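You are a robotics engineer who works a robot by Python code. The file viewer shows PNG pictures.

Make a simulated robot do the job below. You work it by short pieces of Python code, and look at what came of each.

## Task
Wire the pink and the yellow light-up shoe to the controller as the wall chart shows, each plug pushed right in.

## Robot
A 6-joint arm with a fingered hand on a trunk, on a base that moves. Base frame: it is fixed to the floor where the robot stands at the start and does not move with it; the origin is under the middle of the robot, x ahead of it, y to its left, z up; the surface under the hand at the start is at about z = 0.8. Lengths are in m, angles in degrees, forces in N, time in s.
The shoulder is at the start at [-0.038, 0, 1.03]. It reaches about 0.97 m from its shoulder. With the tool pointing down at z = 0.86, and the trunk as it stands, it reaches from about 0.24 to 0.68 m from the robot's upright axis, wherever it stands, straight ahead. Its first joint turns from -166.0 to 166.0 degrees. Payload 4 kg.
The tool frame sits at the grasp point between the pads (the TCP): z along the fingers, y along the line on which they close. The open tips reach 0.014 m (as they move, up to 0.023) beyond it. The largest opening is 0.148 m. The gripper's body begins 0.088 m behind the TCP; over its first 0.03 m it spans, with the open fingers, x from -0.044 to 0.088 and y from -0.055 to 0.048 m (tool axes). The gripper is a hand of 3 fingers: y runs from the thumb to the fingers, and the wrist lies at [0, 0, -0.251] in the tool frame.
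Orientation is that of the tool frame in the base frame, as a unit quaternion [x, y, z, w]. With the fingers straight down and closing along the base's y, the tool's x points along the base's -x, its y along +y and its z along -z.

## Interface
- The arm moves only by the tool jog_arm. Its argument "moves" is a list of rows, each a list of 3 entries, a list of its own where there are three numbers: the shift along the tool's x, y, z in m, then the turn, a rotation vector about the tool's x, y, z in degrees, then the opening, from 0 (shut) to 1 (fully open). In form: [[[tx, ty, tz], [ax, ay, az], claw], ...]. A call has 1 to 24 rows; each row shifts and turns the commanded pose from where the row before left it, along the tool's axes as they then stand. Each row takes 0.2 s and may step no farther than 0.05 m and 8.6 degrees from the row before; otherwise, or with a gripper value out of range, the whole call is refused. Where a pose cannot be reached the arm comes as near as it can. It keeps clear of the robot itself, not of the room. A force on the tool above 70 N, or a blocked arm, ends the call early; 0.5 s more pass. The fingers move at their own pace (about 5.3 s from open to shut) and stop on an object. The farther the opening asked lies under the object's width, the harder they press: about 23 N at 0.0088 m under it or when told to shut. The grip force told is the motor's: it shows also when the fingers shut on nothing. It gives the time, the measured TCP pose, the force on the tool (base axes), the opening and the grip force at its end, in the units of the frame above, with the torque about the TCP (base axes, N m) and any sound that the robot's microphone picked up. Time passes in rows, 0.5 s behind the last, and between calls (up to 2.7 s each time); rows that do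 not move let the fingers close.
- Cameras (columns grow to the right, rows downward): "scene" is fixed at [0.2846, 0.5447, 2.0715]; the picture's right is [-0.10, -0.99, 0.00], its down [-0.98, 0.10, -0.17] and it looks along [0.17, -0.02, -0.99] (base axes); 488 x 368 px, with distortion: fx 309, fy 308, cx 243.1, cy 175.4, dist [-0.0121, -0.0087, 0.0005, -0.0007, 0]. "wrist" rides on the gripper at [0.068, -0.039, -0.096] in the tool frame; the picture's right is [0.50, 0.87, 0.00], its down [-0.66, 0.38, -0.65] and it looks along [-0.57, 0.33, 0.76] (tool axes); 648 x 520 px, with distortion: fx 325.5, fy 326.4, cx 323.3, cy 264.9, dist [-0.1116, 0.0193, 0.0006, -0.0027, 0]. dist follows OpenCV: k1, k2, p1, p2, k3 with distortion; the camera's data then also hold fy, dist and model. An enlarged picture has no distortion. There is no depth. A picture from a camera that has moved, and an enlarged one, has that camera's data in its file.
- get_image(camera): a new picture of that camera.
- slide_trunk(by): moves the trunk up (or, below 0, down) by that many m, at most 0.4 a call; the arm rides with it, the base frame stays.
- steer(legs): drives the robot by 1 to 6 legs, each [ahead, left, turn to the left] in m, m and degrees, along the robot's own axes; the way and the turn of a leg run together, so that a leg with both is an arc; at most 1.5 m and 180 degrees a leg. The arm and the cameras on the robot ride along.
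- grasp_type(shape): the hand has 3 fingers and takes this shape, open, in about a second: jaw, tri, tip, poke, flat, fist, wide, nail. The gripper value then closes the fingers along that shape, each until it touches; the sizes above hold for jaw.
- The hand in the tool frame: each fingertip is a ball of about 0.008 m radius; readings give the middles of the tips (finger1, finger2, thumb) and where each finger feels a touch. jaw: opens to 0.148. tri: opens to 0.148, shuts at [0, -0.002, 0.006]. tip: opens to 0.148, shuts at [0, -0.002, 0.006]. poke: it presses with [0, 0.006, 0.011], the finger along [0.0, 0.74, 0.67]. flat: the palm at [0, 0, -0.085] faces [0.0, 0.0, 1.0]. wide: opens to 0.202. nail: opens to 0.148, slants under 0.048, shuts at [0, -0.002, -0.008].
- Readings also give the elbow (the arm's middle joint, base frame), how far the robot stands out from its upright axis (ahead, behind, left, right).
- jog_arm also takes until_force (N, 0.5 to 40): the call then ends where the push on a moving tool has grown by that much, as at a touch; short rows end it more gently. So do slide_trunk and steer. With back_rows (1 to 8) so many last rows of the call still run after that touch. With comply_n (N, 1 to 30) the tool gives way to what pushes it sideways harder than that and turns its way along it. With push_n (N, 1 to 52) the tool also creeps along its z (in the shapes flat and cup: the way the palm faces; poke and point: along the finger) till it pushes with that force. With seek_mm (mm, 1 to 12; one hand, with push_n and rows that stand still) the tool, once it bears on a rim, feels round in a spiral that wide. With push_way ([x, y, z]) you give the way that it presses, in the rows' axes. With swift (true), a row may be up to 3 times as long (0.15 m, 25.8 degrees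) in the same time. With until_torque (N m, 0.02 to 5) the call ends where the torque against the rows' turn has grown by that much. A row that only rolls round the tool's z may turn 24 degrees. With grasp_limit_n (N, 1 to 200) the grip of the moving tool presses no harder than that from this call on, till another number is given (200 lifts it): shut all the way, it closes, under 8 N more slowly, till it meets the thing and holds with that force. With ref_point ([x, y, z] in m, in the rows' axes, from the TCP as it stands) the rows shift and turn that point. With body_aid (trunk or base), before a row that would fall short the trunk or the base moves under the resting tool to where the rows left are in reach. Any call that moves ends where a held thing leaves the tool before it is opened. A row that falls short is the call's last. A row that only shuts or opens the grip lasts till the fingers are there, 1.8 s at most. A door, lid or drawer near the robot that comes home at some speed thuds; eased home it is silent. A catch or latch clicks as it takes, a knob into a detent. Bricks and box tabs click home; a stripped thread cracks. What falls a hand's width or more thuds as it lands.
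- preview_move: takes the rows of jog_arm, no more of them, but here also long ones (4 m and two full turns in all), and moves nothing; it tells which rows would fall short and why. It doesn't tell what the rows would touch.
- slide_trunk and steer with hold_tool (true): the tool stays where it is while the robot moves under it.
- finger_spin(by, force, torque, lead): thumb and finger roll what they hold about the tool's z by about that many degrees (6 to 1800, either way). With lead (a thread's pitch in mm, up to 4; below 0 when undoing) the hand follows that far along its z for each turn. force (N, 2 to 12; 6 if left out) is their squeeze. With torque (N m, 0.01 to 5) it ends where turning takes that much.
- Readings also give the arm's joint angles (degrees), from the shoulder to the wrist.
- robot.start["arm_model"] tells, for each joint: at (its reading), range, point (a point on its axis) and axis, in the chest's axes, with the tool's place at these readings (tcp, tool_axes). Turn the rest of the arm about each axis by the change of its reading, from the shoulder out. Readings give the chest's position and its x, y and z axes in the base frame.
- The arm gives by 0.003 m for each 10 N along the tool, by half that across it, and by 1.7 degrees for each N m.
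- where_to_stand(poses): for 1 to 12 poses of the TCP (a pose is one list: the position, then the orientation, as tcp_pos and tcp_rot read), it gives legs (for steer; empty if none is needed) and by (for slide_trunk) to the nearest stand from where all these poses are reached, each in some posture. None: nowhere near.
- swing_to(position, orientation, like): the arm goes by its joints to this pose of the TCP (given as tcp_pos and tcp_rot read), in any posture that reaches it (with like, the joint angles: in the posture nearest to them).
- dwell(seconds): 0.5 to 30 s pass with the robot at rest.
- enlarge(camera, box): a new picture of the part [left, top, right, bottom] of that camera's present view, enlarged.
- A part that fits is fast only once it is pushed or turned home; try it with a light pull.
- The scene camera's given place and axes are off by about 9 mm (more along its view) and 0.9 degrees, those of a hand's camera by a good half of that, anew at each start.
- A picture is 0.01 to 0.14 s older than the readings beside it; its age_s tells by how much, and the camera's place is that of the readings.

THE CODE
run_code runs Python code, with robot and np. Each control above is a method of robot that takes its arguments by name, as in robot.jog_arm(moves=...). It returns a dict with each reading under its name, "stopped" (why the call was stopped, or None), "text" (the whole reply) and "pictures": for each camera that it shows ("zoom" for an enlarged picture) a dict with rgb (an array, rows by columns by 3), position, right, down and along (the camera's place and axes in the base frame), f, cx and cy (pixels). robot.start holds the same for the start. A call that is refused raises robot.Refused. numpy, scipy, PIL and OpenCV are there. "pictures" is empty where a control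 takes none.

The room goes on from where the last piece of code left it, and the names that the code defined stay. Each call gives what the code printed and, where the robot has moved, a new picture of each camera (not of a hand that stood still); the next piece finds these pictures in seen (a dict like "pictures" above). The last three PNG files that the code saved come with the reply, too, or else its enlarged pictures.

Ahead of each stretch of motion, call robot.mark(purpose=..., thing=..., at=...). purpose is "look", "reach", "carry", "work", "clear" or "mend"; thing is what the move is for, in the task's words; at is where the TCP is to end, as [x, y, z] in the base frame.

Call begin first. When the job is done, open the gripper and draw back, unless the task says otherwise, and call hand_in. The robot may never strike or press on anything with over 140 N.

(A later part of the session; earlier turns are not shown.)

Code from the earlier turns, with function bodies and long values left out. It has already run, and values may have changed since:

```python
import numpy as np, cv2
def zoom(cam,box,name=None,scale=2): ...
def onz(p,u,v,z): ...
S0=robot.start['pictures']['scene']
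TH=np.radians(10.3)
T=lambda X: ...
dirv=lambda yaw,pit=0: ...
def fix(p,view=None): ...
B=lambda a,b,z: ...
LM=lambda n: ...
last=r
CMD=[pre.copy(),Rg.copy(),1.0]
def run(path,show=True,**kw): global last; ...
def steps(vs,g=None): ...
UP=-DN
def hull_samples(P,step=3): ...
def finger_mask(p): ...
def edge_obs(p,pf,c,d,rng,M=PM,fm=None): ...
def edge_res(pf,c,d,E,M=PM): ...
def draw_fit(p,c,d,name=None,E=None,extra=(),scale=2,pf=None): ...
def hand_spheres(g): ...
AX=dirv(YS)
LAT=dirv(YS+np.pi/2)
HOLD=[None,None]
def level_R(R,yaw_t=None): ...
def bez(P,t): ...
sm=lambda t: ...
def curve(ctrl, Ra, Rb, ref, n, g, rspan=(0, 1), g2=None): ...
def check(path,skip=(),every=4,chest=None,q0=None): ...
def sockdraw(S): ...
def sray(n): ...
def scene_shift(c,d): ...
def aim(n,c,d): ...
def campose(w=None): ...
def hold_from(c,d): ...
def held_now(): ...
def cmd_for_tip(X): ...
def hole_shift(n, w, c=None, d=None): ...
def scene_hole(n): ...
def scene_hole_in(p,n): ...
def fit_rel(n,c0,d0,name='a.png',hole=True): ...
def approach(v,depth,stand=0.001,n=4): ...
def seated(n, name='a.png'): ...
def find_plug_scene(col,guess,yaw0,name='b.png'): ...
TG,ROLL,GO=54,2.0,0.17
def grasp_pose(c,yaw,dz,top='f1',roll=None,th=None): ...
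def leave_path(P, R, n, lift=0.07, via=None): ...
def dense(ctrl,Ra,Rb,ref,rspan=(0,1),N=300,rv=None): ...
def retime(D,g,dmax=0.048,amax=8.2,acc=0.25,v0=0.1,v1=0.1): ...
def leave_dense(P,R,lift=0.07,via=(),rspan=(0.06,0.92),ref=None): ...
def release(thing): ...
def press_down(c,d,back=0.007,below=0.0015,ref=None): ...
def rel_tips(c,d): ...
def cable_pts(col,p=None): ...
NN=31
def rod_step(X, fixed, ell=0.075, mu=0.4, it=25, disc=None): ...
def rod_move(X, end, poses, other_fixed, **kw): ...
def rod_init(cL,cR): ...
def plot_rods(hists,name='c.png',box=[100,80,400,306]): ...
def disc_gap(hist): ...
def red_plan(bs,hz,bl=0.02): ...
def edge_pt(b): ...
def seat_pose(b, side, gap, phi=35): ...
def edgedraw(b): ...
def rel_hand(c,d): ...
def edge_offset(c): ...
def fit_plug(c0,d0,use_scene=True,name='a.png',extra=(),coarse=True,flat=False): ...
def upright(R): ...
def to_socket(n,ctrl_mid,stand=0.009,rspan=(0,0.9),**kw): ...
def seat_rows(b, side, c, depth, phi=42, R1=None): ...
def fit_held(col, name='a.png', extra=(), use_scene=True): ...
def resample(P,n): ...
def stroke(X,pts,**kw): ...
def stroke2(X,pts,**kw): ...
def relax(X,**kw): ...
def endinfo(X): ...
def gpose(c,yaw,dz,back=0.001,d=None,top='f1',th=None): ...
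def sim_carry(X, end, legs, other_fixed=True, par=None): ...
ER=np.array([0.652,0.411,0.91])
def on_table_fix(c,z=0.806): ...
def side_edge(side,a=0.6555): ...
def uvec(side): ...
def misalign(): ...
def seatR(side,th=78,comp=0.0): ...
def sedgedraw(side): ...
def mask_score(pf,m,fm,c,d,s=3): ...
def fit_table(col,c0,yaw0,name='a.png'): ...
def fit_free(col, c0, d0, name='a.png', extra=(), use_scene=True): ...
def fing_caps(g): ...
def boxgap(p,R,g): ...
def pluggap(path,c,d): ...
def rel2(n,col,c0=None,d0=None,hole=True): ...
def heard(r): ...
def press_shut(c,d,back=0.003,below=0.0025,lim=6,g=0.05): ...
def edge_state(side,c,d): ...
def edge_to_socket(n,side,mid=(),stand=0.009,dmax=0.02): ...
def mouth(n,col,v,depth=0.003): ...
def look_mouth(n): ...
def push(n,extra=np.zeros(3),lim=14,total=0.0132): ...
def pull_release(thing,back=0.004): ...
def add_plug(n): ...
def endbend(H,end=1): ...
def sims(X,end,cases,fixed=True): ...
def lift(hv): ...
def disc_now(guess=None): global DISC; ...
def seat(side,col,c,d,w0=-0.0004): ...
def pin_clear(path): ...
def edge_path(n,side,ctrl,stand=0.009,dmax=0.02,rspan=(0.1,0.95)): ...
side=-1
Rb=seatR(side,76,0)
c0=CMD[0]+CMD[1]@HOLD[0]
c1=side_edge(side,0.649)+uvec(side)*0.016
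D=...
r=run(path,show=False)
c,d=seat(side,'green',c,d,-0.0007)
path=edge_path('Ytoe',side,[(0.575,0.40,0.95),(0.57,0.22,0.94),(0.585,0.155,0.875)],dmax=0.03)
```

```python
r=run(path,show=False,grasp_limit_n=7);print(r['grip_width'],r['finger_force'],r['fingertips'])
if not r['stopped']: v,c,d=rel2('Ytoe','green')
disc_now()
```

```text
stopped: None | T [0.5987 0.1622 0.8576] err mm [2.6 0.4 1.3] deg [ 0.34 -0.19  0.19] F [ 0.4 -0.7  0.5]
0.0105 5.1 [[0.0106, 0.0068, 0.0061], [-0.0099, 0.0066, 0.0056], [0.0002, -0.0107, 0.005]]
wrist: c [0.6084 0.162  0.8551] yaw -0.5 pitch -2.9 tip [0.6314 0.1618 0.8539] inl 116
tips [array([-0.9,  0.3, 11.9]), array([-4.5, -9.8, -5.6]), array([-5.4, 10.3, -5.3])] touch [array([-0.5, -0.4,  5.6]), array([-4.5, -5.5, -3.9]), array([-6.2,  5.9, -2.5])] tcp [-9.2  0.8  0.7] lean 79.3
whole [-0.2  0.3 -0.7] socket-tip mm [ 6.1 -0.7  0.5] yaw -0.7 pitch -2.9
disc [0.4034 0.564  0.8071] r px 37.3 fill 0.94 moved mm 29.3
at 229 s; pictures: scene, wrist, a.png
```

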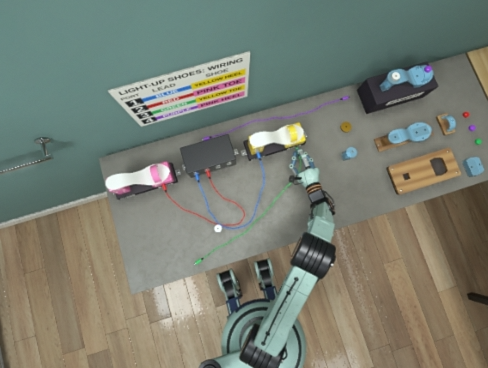

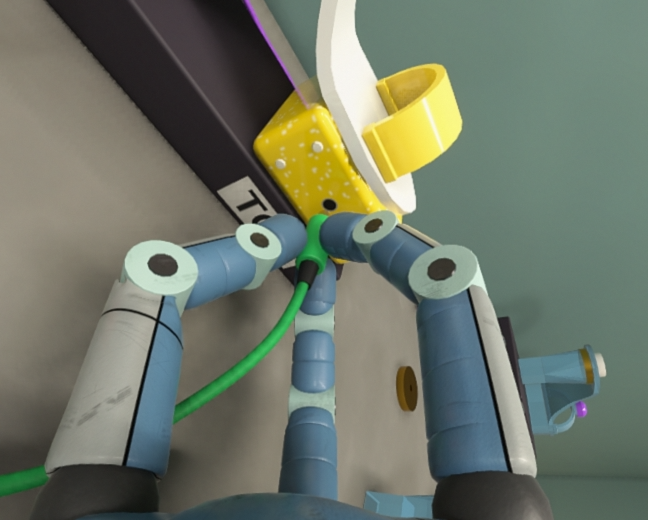

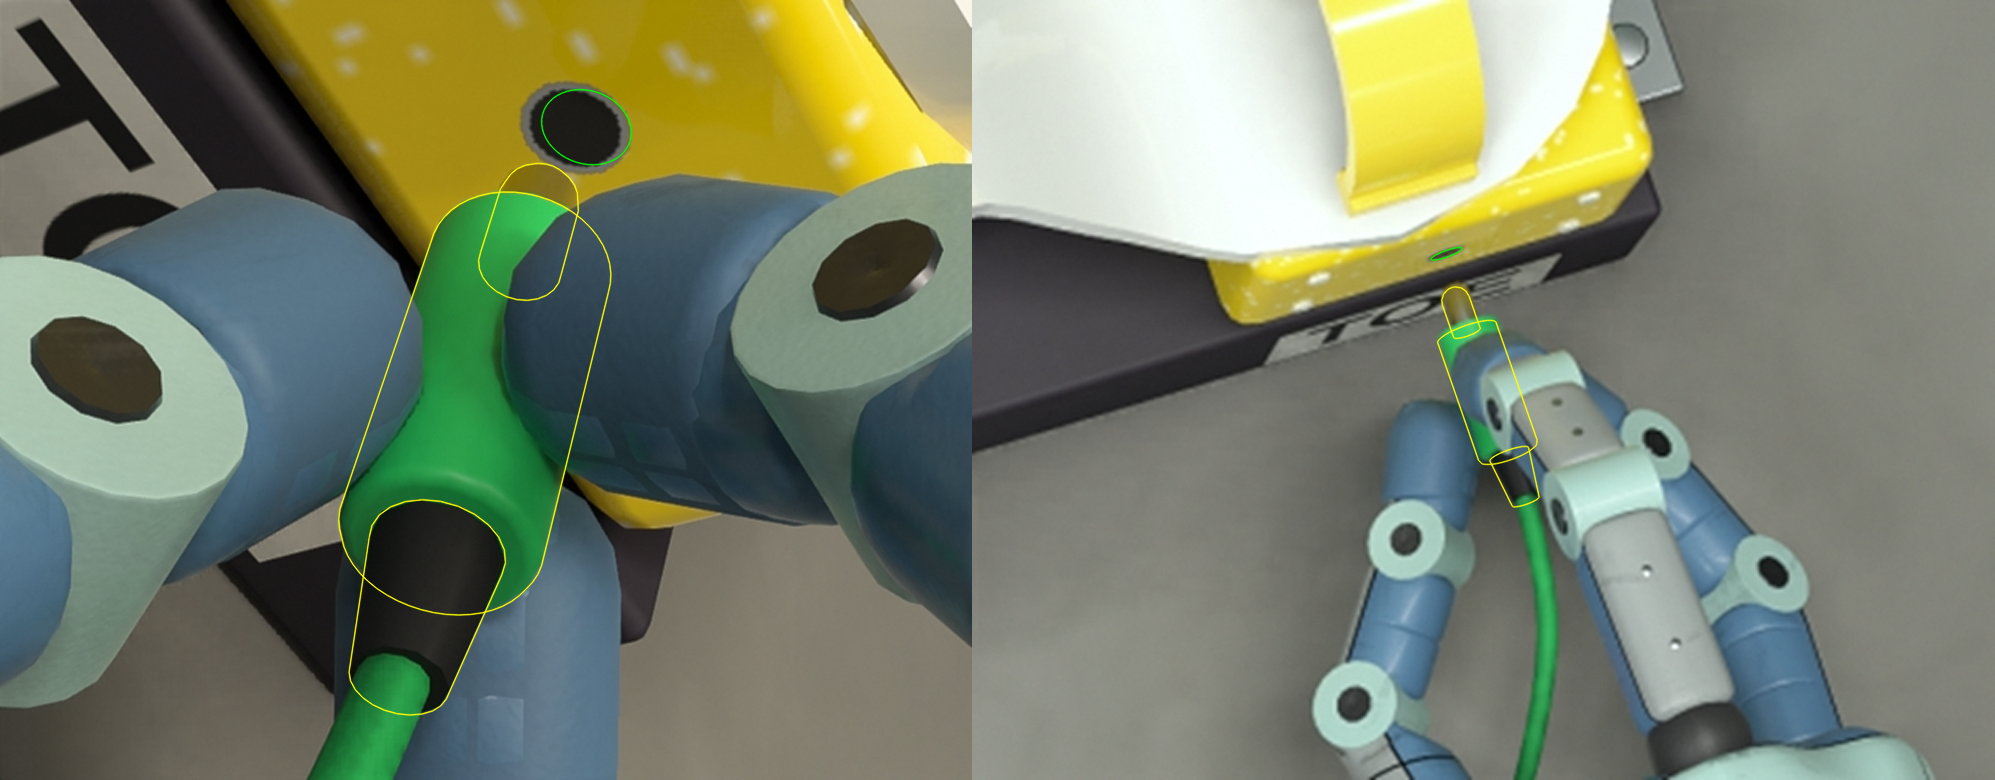

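```python
mouth('the yellow toe','green',v);look_mouth('Ytoe')
```

```text
stopped: None | T [0.6067 0.1616 0.8545] err mm [ 1.5  1.  -0.7] deg [ 0.45  0.05 -0.21] F [-1.7 -0.8 -1. ]
0.0106 5.0 [[0.0115, 0.0061, 0.005], [-0.0099, 0.0066, 0.0056], [0.0002, -0.0107, 0.005]]
at 231 s; pictures: scene, wrist, a.png
```

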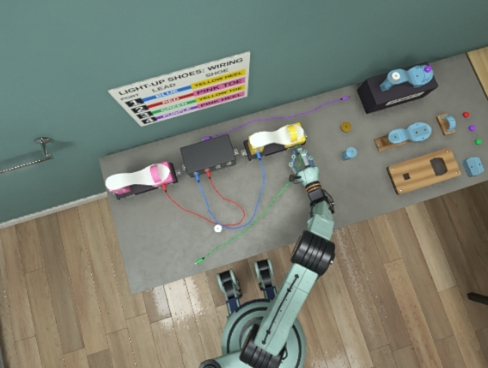

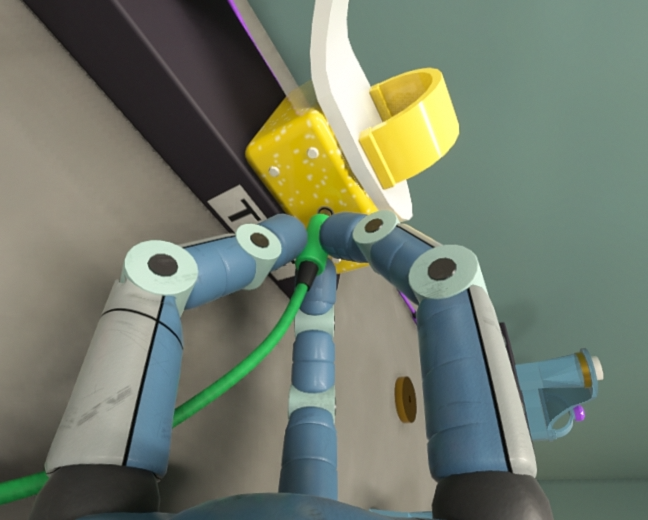

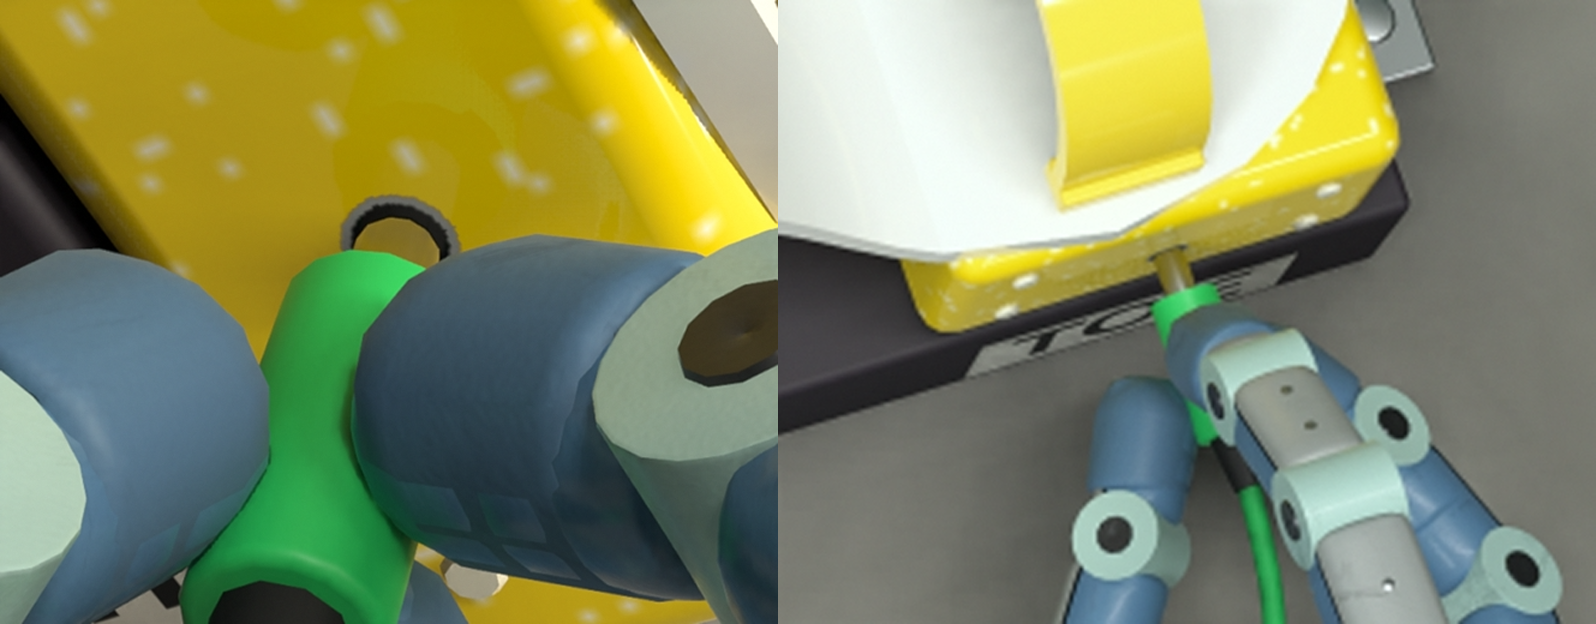

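```python
push('Ytoe',UP*0.0003,total=0.0128)
if heard(last): pull_release('green plug in the yellow toe',0.004)
disc_now()
cgL,ygL=find_plug_scene('green',onz(fix(S0),201,261,0.806),TH+np.radians(110),None)
P,R=gpose(cgL,ygL,0.013,back=0.002)
D=leave_dense(P,R,lift=0.07,rspan=(0.04,0.9));path=retime(D,GO,dmax=0.045);Q=check(path);print(Q[::2].round(0))
_=zoom('scene',[100,80,400,306],'b.png')
```

```text
stopped: None | T [0.6152 0.1617 0.8554] err mm [-2.7  1.  -0.1] deg [0.51 0.2  0.  ] F [-10.5   1.2   0.1]
0.011 13.9 [[0.0098, 0.0058, 0.0043], [-0.0106, 0.0076, 0.0049], [-0.0001, -0.0087, 0.0046]] ['heard: snap'] [array([0.622 , 0.1613, 0.8612]), array([0.6195, 0.1544, 0.8521]), array([0.6181, 0.1652, 0.8527])]
stopped: None | T [0.6152 0.1615 0.8566] err mm [3.9 0.8 1.1] deg [ 0.37 -0.01 -0.1 ] F [1.7 1.7 0.3]
pull 1.9 []
stopped: None | T [0.6105 0.1619 0.8548] err mm [ 2.7  1.2 -0.7] deg [ 0.37 -0.01 -0.1 ] F [-0.6 -0.2 -0.4]
0.0256 0.0 [] []
disc [0.4034 0.564  0.8071] r px 37.3 fill 0.94 moved mm 29.3
green [0.304  0.6627 0.8063] 108.5 0.0255 0.0058 0.34
rows 21 step 0.044 8.1 ikerr 0.0 margin [116.  68.  21.  34.  34.  87.] min|J5| 66 max dq 8 end [   8.   30.  126. -124.  -66.   74.] clear (0.0112, 'tip1', 'table') at row 20
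[[  42.   50.   97.  -49.  -67.   85.]
 [  44.   47.  100.  -51.  -68.   84.]
 [  45.   40.  110.  -55.  -70.   83.]
 [  47.   35.  116.  -71.  -75.   81.]
 [  47.   32.  117.  -87.  -78.   80.]
 [  45.   30.  117. -101.  -80.   80.]
 [  40.   28.  117. -112.  -81.   80.]
 [  33.   27.  117. -122.  -80.   80.]
 [  22.   25.  119. -129.  -77.   80.]
 [  11.   26.  124. -129.  -71.   79.]
 [   8.   29.  126. -124.  -67.   75.]]
at 236 s; pictures: scene, wrist, a.png, b.png
```

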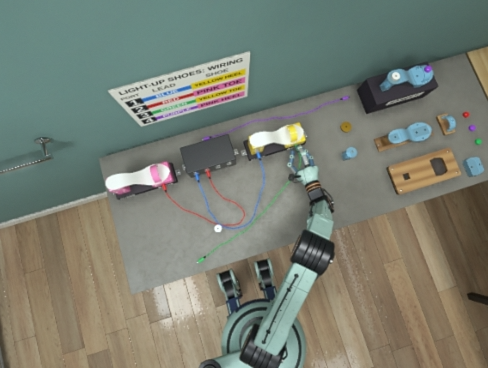

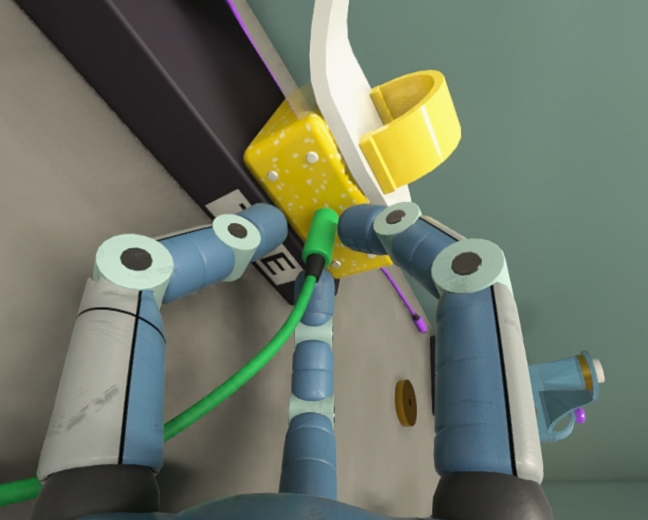

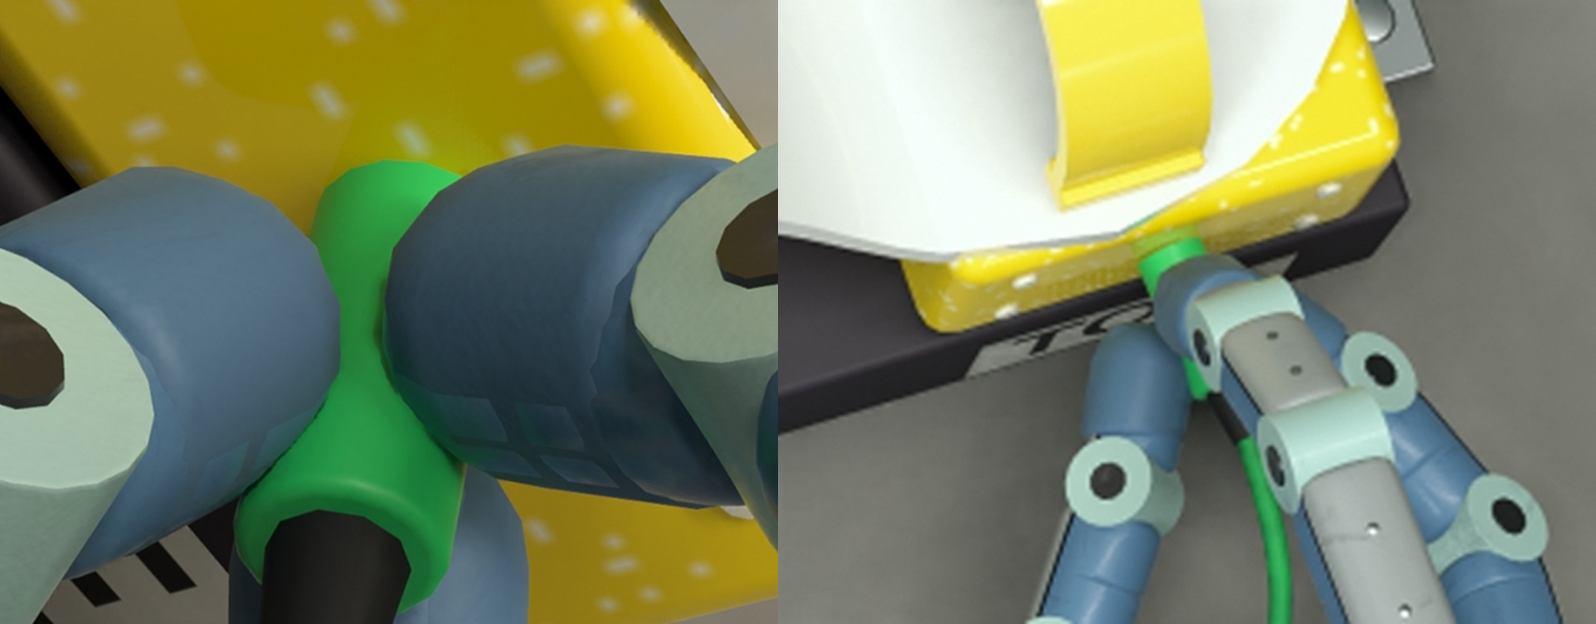

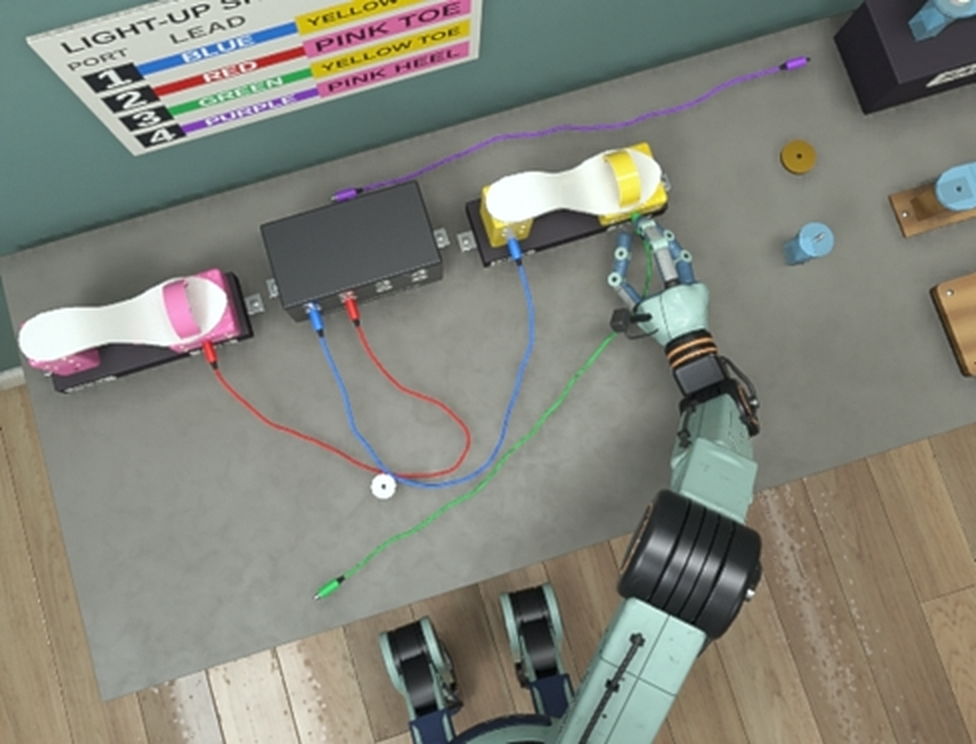

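```python
robot.mark(purpose='reach',thing='green lead, left plug',at=[float(x) for x in path[-1][0]-UP*0.013])
pf_=fix(zoom('scene',[100,80,400,306]));S=T(LM('Ytoe'))
mid=[T(onz(pf_,u/2,v/2,z)) for u,v,z in [(651,268,.85),(640,302,.835),(610,338,.815),(575,378,.804),(540,425,.802),(497,468,.802),(470,495,.802),(420,527,.802),(380,550,.802)]]
XG=resample(np.array([S+[0.0097,0,0],S-[0.0357,0,0]]+mid+[T(cgL-dirv(ygL)*0.0227),T(cgL+dirv(ygL)*0.0227)]),NN);XG[:3]=[S+[0.0097,0,0],S-[0.013,0,0],S-[0.0357,0,0]]
OTH=np.array([T(onz(pf_,u/2,v/2,0.802))[:2] for u,v in [(400,480),(420,484),(445,485),(465,480),(485,467),(497,448),(505,425),(515,400)]])
r=run(path,show=False);add_plug('Ytoe')
c,d=fit_table('green',cgL,ygL)
seated('Ytoe',None)
s3=T(LM('p3'))-[0.013,0,0];leg2=([(0.64,0.39,0.93),(0.57,0.42,0.92),(0.57,0.49,0.86),s3],0,(0,1))
HS=sims(XG,1,{'low':[([(0.33,0.62,0.92),(0.52,0.39,0.95),ER],0,(0.03,0.85)),leg2],
 'high':[([(0.33,0.60,1.0),(0.42,0.40,1.08),(0.58,0.38,0.97),ER],0,(0.03,0.85)),leg2],
 'right':[([(0.32,0.60,0.95),(0.36,0.35,1.0),(0.55,0.37,0.95),ER],0,(0.03,0.85)),leg2]})
def oth_gap(H_): return [int(1000*min(0.099,np.linalg.norm(X[X[:,2]<0.806][:,None,:2]-OTH[None],axis=2).min())) if (X[:,2]<0.806).any() else 99 for X in H_]
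for k,H_ in HS.items(): print(k,oth_gap(H_),'min a %.3f'%min(X[:,0].min() for X in H_))
plot_rods([(HS['low',0][::3],(255,255,0)),(HS['high',0][::3],(0,255,255))],box=[160,120,360,270])
```

```text
length 0.689
stopped: None | T [0.3056 0.6605 0.8322] err mm [0.2 1.1 1.4] deg [ 0.42 -0.06  0.2 ] F [ 0.2  0.7 -0.3]
wrist: c [0.3043 0.6625 0.805 ] yaw 108.6 pitch 0.0 tip [0.297  0.6843 0.805 ] inl 184
both : c [0.3041 0.6619 0.8057] yaw 108.6 pitch 0.0 tip [0.2968 0.6837 0.8057] inl 175 scene shift [-0.0005 -0.0001]
tips rel plug mm (fwd,left,up) [array([13.9, -1.9, 39.4]), array([ -1.8, -20.2,  13.5]), array([-3.3, 16.3, 15. ])]
touch rel plug []
Ytoe gap mm -0.1 yaw 2.6 lat -0.1 inl 95
low 0 disc 48 bend [2, 19, 26, 31, 33, 36, 36, 36, 37, 36, 36, 35, 34, 36, 36, 35, 34, 33, 32, 31, 29, 28, 27, 25, 24]
low 1 disc 49 bend [2, 21, 30, 36, 38, 39, 38, 39, 37, 36, 36, 35, 33, 36, 37, 37, 36, 34, 33, 31, 29, 27, 27, 27, 26]
high 0 disc 49 bend [2, 24, 33, 40, 44, 46, 47, 46, 45, 44, 41, 38, 34, 36, 36, 35, 34, 33, 32, 30, 29, 28, 27, 25, 24]
high 1 disc 49 bend [2, 25, 35, 41, 45, 47, 48, 46, 43, 42, 43, 40, 35, 38, 39, 39, 38, 36, 34, 32, 30, 27, 24, 23, 23]
right 0 disc 49 bend [2, 22, 30, 36, 39, 41, 41, 41, 40, 39, 38, 36, 34, 36, 36, 35, 34, 33, 32, 31, 29, 28, 27, 25, 24]
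right 1 disc 49 bend [2, 24, 34, 39, 42, 44, 43, 39, 35, 37, 41, 37, 34, 36, 38, 37, 36, 35, 33, 31, 29, 27, 25, 25, 25]
('low', 0) [13, 7, 27, 43, 62, 68, 85, 79, 66, 52, 35, 20, 8, 4, 10, 15, 13, 5, 7, 10, 11, 11, 14, 6, 9] min a 0.297
('low', 1) [13, 12, 21, 27, 32, 37, 37, 60, 56, 43, 53, 17, 6, 5, 11, 12, 6, 9, 14, 16, 17, 16, 13, 5, 6] min a 0.297
('high', 0) [13, 7, 9, 23, 40, 49, 51, 68, 78, 61, 56, 30, 8, 7, 13, 12, 11, 7, 9, 13, 14, 13, 14, 7, 9] min a 0.297
('high', 1) [13, 12, 11, 13, 20, 23, 25, 24, 20, 16, 16, 13, 7, 7, 9, 12, 12, 8, 10, 10, 10, 10, 10, 10, 13] min a 0.297
('right', 0) [13, 8, 40, 70, 99, 99, 99, 99, 99, 99, 80, 27, 8, 3, 9, 16, 15, 4, 6, 9, 10, 10, 14, 6, 9] min a 0.297
('right', 1) [13, 11, 14, 16, 16, 19, 22, 23, 21, 12, 23, 3, 17, 17, 11, 11, 10, 15, 9, 7, 7, 7, 8, 14, 9] min a 0.297
at 241 s; pictures: scene, wrist, a.png, c.png
```

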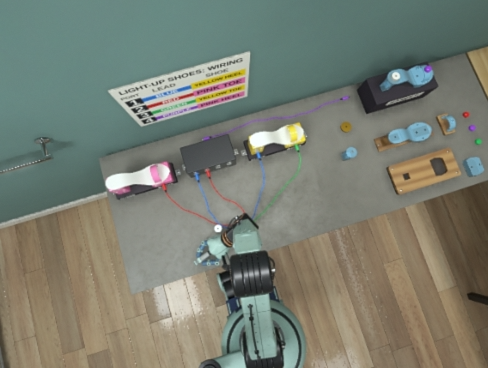

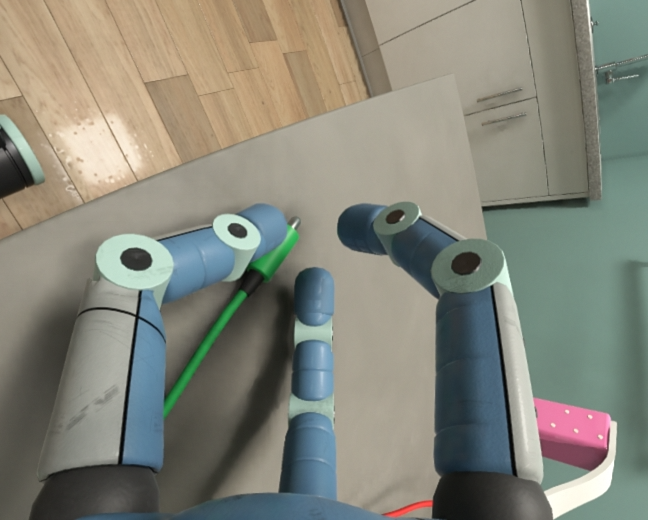

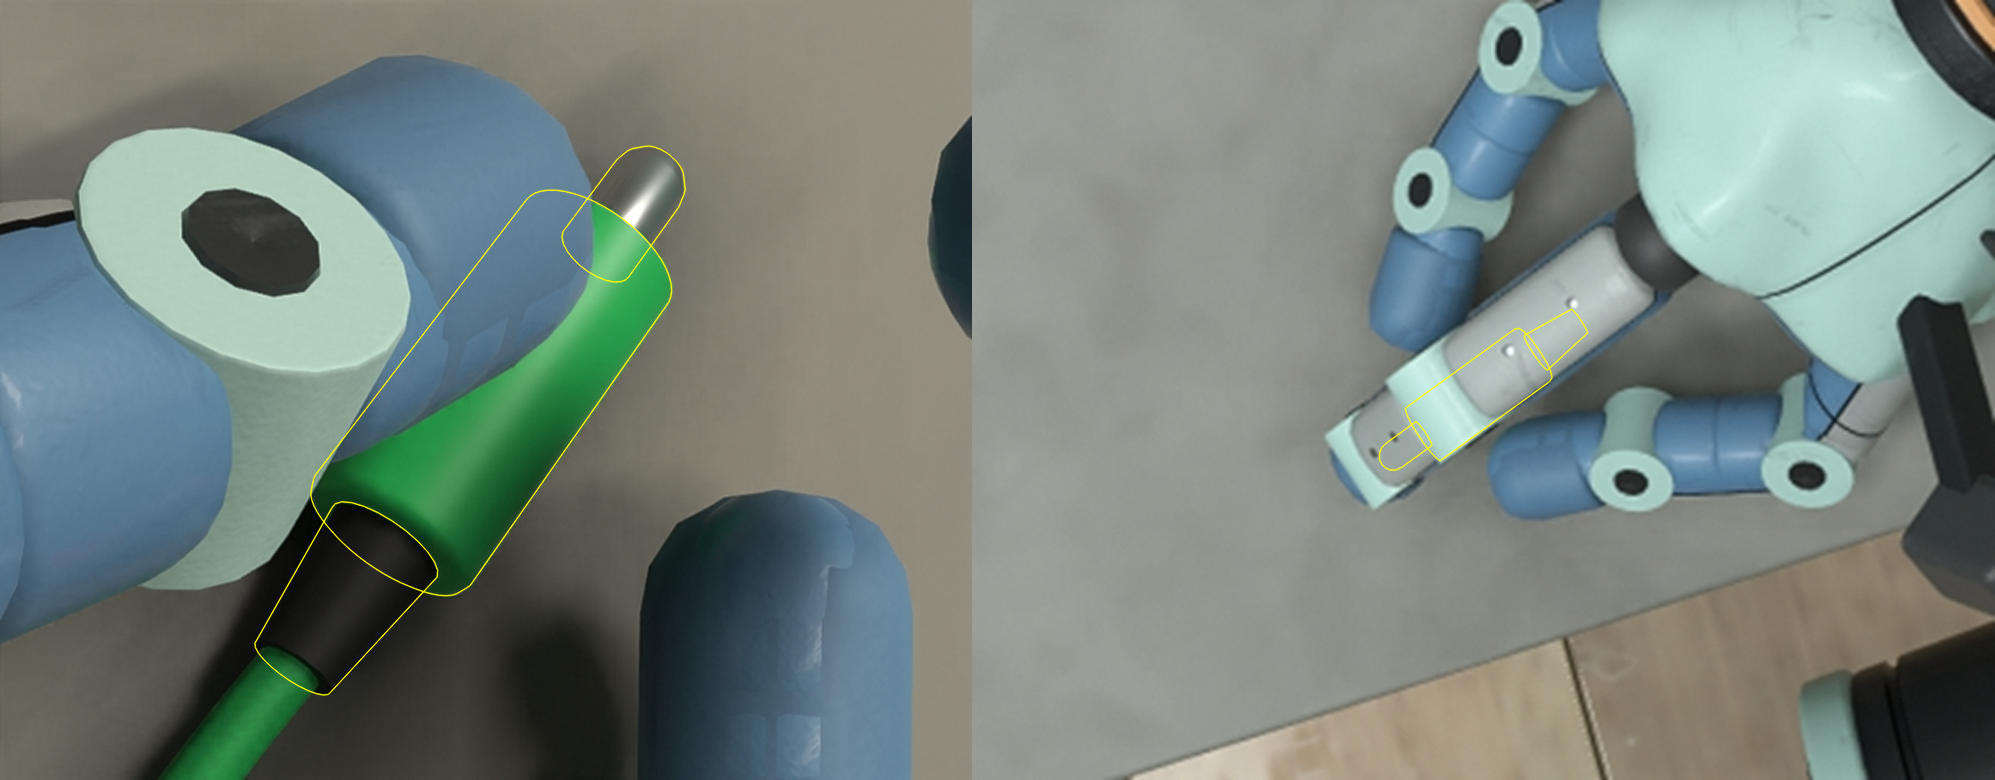

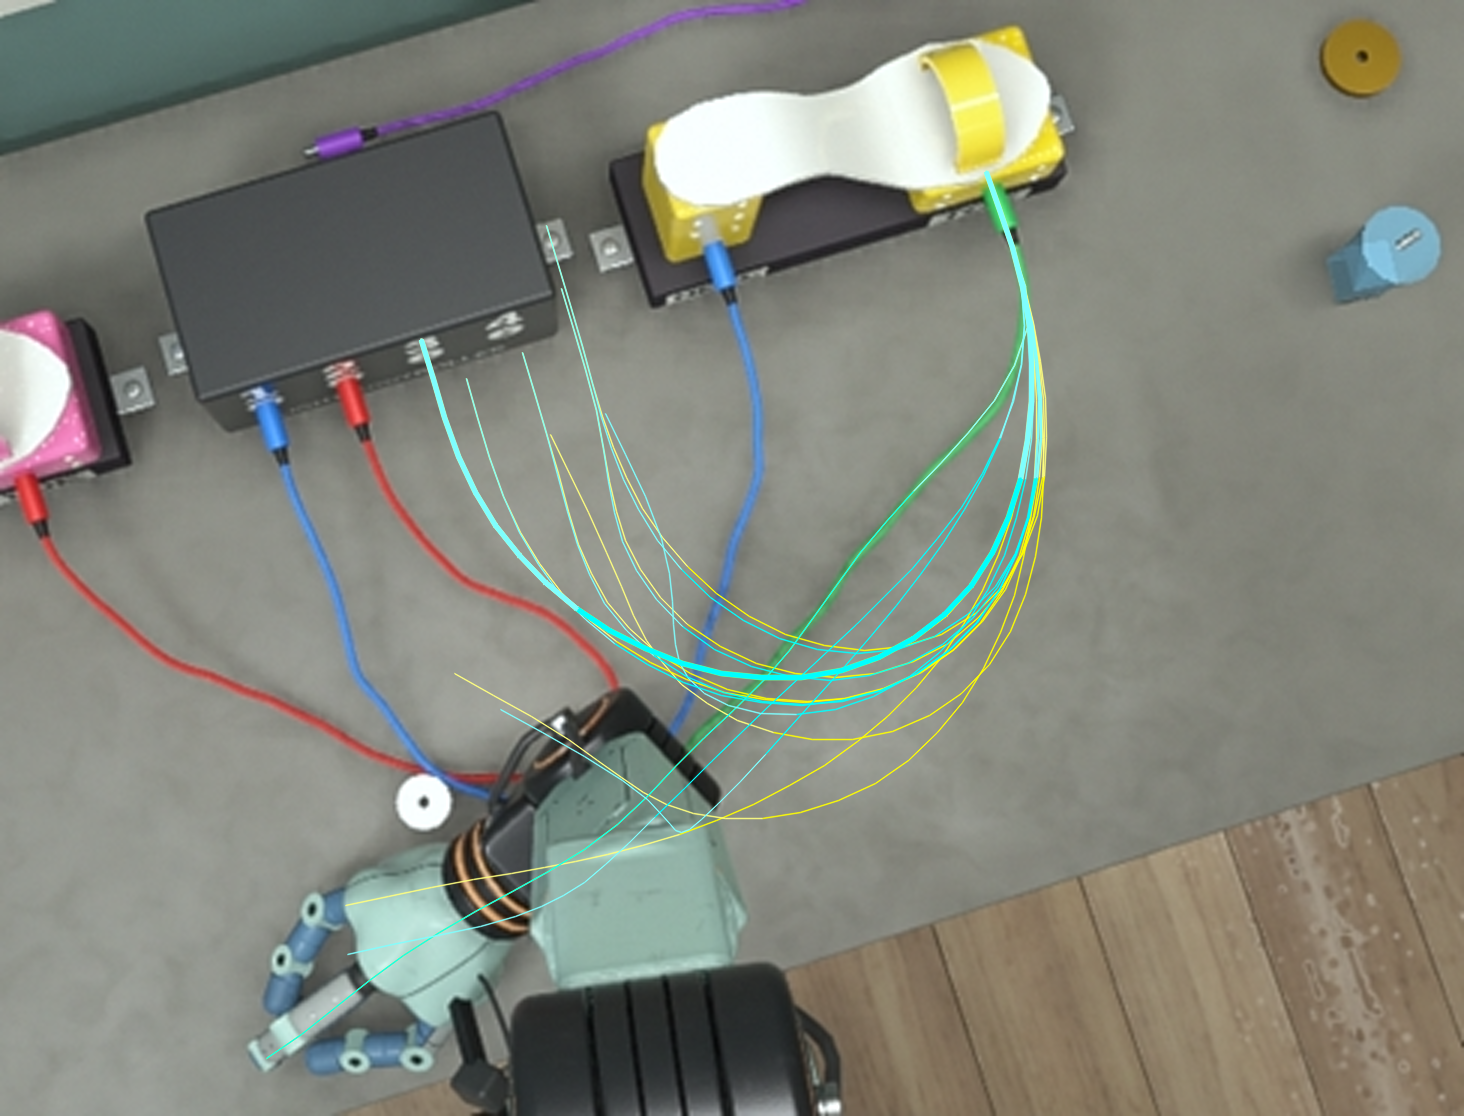

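```python
press_shut(c,d,back=0.001,below=0.0015)
c,d=fit_table('green',c,np.arctan2(d[1],d[0]),name=None);rel_hand(c,d);hold_from(c,d)
robot.mark(purpose='carry',thing='green lead, left plug, to port 3 by way of the controller edge',at=[float(x) for x in LM('p3')-AX*0.02])
r=lift(-LAT*0.007+AX*0.004)
c,d=fit_free('green',*held_now())
side=-1;Rb=seatR(side,76,0)
c0=CMD[0]+CMD[1]@HOLD[0];c1=side_edge(side,0.649)+uvec(side)*0.017
D=dense([c0,B(0.335,0.61,0.93),B(0.47,0.41,0.97),c1+uvec(side)*0.012+UP*0.008-AX*0.06,c1],CMD[1],Rb,HOLD[0],rspan=(0.06,0.92))
path=retime(D,CMD[2],dmax=0.035,amax=6.8,acc=0.2,v0=0.25)
Q=check(path,skip=('table',));print(pin_clear(path))
```

```text
move [-0.0009 -0.0007 -0.0174] turn -0.3
stopped: None | T [0.3064 0.6589 0.815 ] err mm [1.9 0.2 1.6] deg [ 0.45  0.11 -0.07] F [-0.6 -1.   5.8]
0.0109 5.9 [-0.9945 -1.4455  8.91  ] [[0.0046, 0.003, 0.0017], [-0.0093, 0.01, 0.0046], [0.0004, -0.0107, 0.0055]] [[0.3054 0.6632 0.8188]
 [0.3181 0.6652 0.8096]
 [0.2965 0.6579 0.8082]]
wrist: c [0.3065 0.6649 0.8054] yaw 109.9 pitch -0.0 tip [0.2987 0.6865 0.8054] inl 125
both : c [0.3065 0.6649 0.8054] yaw 109.8 pitch -0.0 tip [0.2987 0.6865 0.8054] inl 124 scene shift [ 0.0014 -0.0004]
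tips rel plug mm (fwd,left,up) [array([ 0.3,  1.3, 13.1]), array([ -2. , -11.4,   3.9]), array([-1.6, 11.5,  2.5])]
touch rel plug [array([0.6, 1.9, 6.3]), array([-2.1, -5.9,  1.2]), array([-0.3,  8.6, -2. ])]
tips [array([ 0.3,  1.9, 13. ]), array([ -2. , -11.2,   4.4]), array([-1.6, 11.6,  1.9])] touch [array([0.6, 2.2, 6.2]), array([-2.1, -5.8,  1.5]), array([-0.3,  8.5, -2.4])] tcp [-4.   2.3  9.2] lean 58.5
stopped: None | T [0.3094 0.6516 0.8466] err mm [ 0.9 -0.2  2.2] deg [ 0.26 -0.09 -0.08] F [-0.6  0.1 -0.2]
0.012 3.3 [[0.0079, 0.0037, 0.0031], [-0.0123, 0.0081, 0.005], [-0.0004, -0.0118, 0.005]]
wrist: c [0.3089 0.6559 0.8357] yaw 104.9 pitch 0.7 tip [0.303  0.6781 0.836 ] inl 146
both : c [0.3088 0.6557 0.8359] yaw 104.6 pitch 0.2 tip [0.303 0.678 0.836] inl 142 scene shift [-0.001  -0.0002]
tips [array([ 3.8,  1.5, 16.4]), array([ -1.8, -12.2,   1.9]), array([-3.1, 10.9,  3.1])] touch [None, array([-1.4, -6.1,  0.8]), array([-3.1,  6.1,  0.8])] tcp [-3.4  0.6 10.6] lean 57.7
rows 25 step 0.028 6.6 ikerr 0.0 margin [127.  85.  18.  36.  27.  49.] min|J5| 66 max dq 8 end [ 21.  33. 117. -36. -66. 123.] clear (0.0126, 'tip1', 'ctrl') at row 24
[34, 46, 62, 77, 90, 100, 107, 114, 119, 124, 127, 130, 133, 135, 136, 128, 112, 95, 76, 55, 35, 21, 16, 14, 13]
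at 245 s; pictures: scene, wrist, a.png
```

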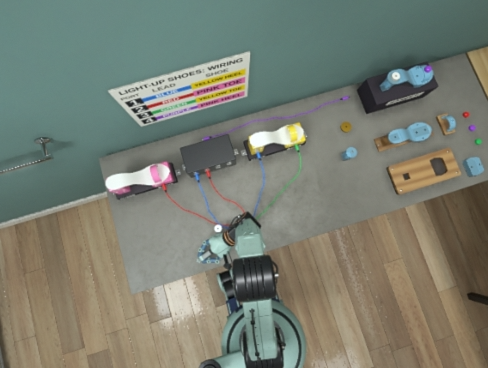

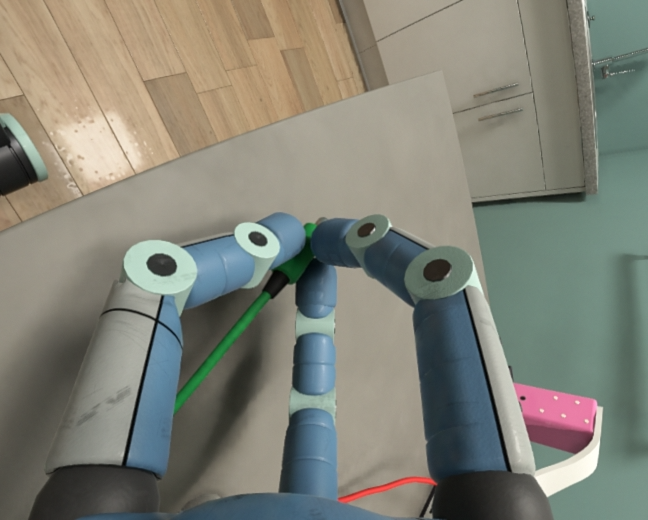

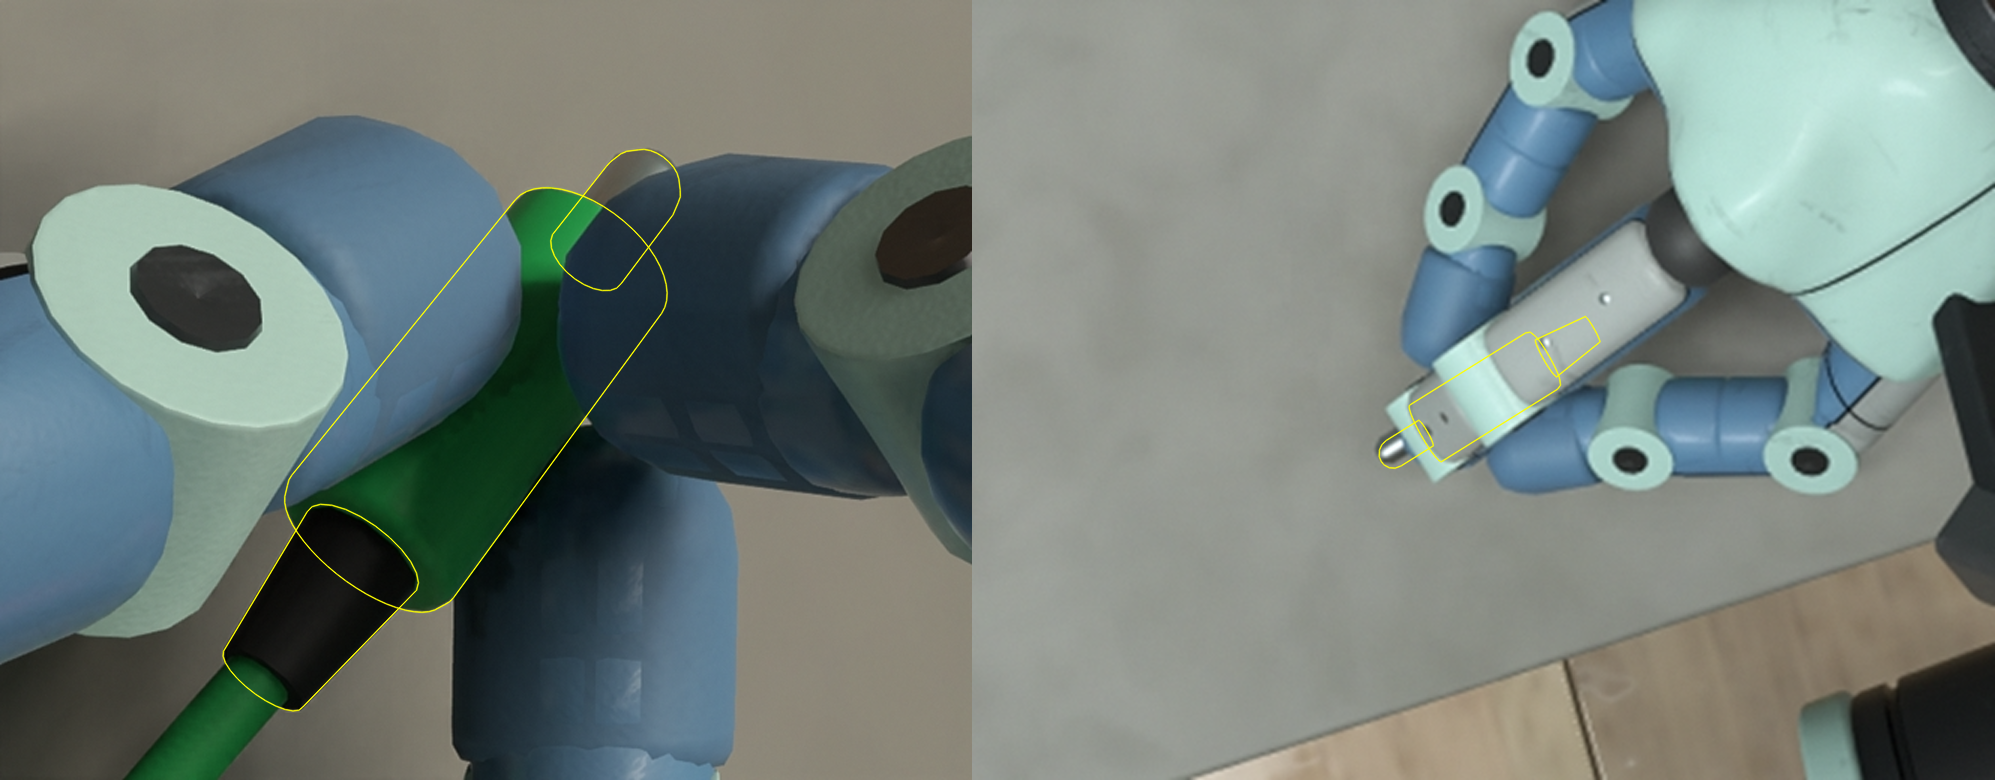

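```python
path=retime(D,CMD[2],dmax=0.035,amax=7.1,acc=0.2,v0=0.25);print(len(path))
r=run(path,show=False);print(r['grip_width'],r['finger_force'],r['fingertips'])
if not r['stopped']: c,d=fit_free('green',*held_now(),extra=sedgedraw(side));edge_state(side,c,d)
disc_now();print(T(CMD[0]))
```

```text
24
stopped: None | T [0.645  0.3991 0.9252] err mm [2.4 1.5 0.9] deg [ 0.09 -0.19  0.05] F [ 0.2 -0.1 -0.2]
0.0107 3.4 [[0.0066, 0.0029, 0.004], [-0.011, 0.0091, 0.0052], [-0.0004, -0.0118, 0.005]]
wrist: c [0.652  0.4054 0.9174] yaw -12.8 pitch 14.1 tip [0.6737 0.4005 0.923 ] inl 117
both : c [0.6522 0.4054 0.9172] yaw -12.8 pitch 14.2 tip [0.6739 0.4005 0.9229] inl 116 scene shift [ 0.0004 -0.0002]
tips [array([ 3.5,  2.7, 14.7]), array([ -2.4, -11.5,   4.1]), array([-2.7, 11.9,  2.7])] touch [None, array([-2. , -5.7,  0.9]), array([-2.5,  5.8,  1.7])] tcp [-3.7  2.  10.9] lean 56.9
pinch a 0.6498 u 14.8 w -1.3 | tilt u 19.1 w -1.1 | tips (u,w) [(np.float64(30.7), np.float64(-3.4)), (np.float64(18.2), np.float64(10.4)), (np.float64(17.8), np.float64(-13.1))]
disc [0.4034 0.564  0.8071] r px 37.3 fill 0.94 moved mm 29.3
[0.6426 0.3977 0.9243]
at 250 s; pictures: scene, wrist, a.png
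```

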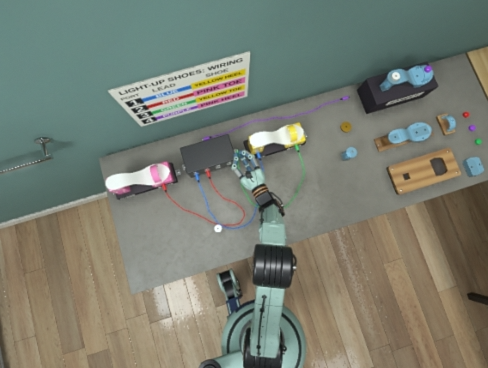

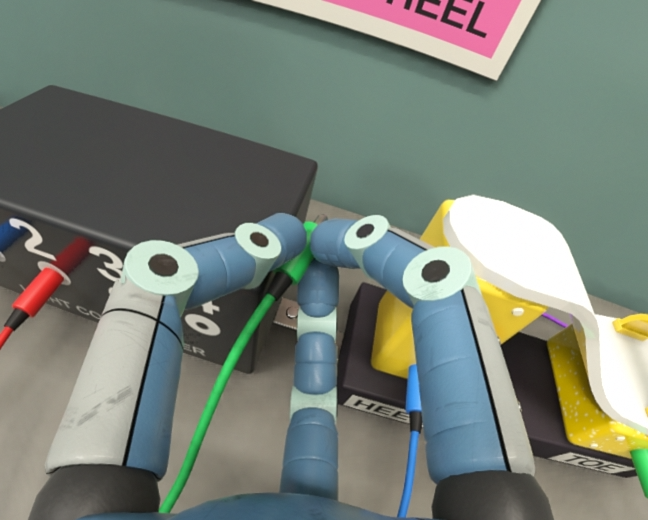

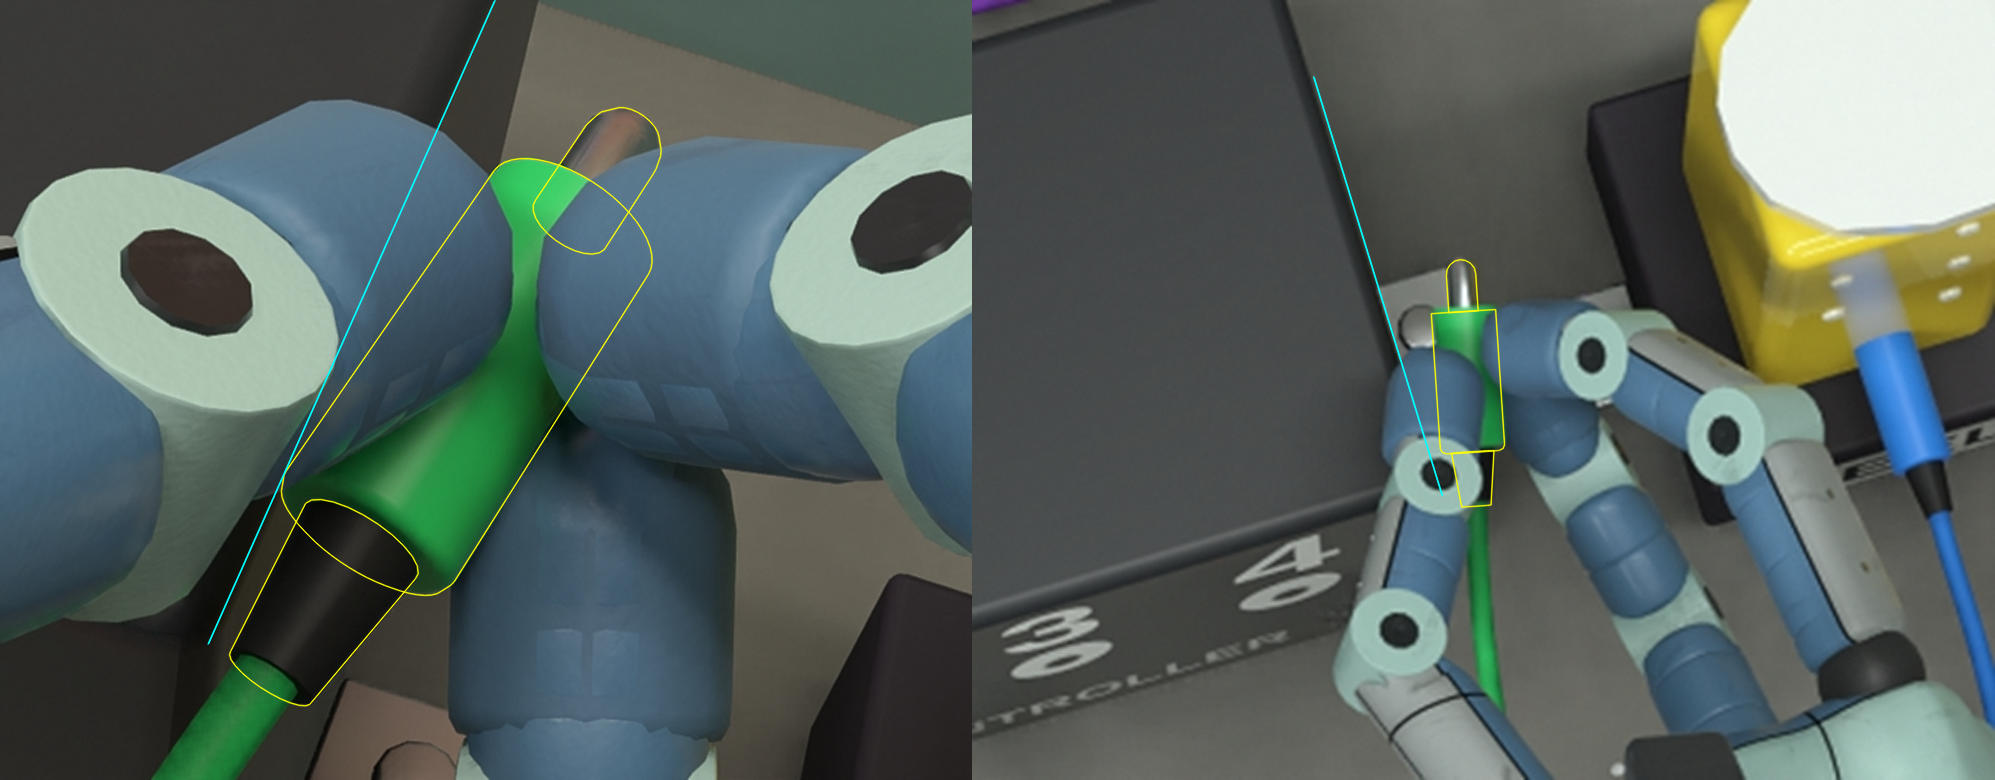

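```python
def seat2(side,col,Pf):
    u=uvec(side);x=0.0088;v=Pf+u*x-CMD[0];vu=u*(v@u);vh=v-vu
    r=run(steps([vh*a+vu*b for a,b in zip([.35,.4,.2,.05,0],[.14,.26,.27,.21,.12])]),show=False)
    r=run(steps([-u*x*w for w in (.04,.12,.2,.22,.2,.14,.08)]),show=False,grasp_limit_n=1.5);print(r['grip_width'],r['finger_force'],r['fingertips'])
    c,d=fit_free(col,side_edge(side,0.6515)+u*0.006,AX,extra=sedgedraw(side));edge_state(side,c,d);return c,d
c,d=seat2(side,'green',B(0.6412,0.4108,0.9091))
path=edge_path('p3',side,[(0.57,0.40,0.935),(0.57,0.47,0.885),(0.58,0.492,0.86)],dmax=0.022)
```

```text
stopped: None | T [0.6425 0.4059 0.9162] err mm [1.3 1.3 0.9] deg [ 0.02 -0.21  0.14] F [-0.2 -1.4  1.3]
stopped: None | T [0.6434 0.4123 0.9106] err mm [2.2 1.5 1.5] deg [ 0.11 -0.21  0.21] F [-1.5 -2.7 -0.1]
0.0121 1.2 [[0.0106, 0.0063, 0.0048], [-0.0124, 0.0092, 0.0057], [0.0001, -0.0124, 0.005]]
wrist: c [0.6509 0.4098 0.9064] yaw 0.5 pitch 0.6 tip [0.6739 0.41   0.9066] inl 140
both : c [0.6509 0.4098 0.9064] yaw 0.5 pitch 0.5 tip [0.6739 0.41   0.9066] inl 133 scene shift [-0.0001 -0.    ]
tips [array([ 0.7,  3.7, 11.7]), array([ -3. , -10.3,  -6.4]), array([-3.6, 14.6, -6.3])] touch [array([1.3, 1.8, 5.7]), array([-2.5, -5.4, -5. ]), array([ -3.9,   8. , -10.3])] tcp [-7.   3.9  0.9] lean 75.9
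pinch a 0.6476 u 4.9 w 3.2 | tilt u 0.2 w -0.6 | tips (u,w) [(np.float64(16.7), np.float64(-0.1)), (np.float64(-1.9), np.float64(13.3)), (np.float64(-0.8), np.float64(-11.6))]
rows 12 step 0.019 6.4 ikerr 0.0 margin [143.  82.  13. 129.  42.  51.] min|J5| 67 max dq 9 end [  3.  36. 129.  -4. -72.  61.] clear (0.0045, 'dip2', 'in_p2') at row 11
pin [0, 0, 2, 9, 12, 12, 15, 22, 27, 30, 29, 24, 16, 9, 7]
at 253 s; pictures: scene, wrist, a.png
```

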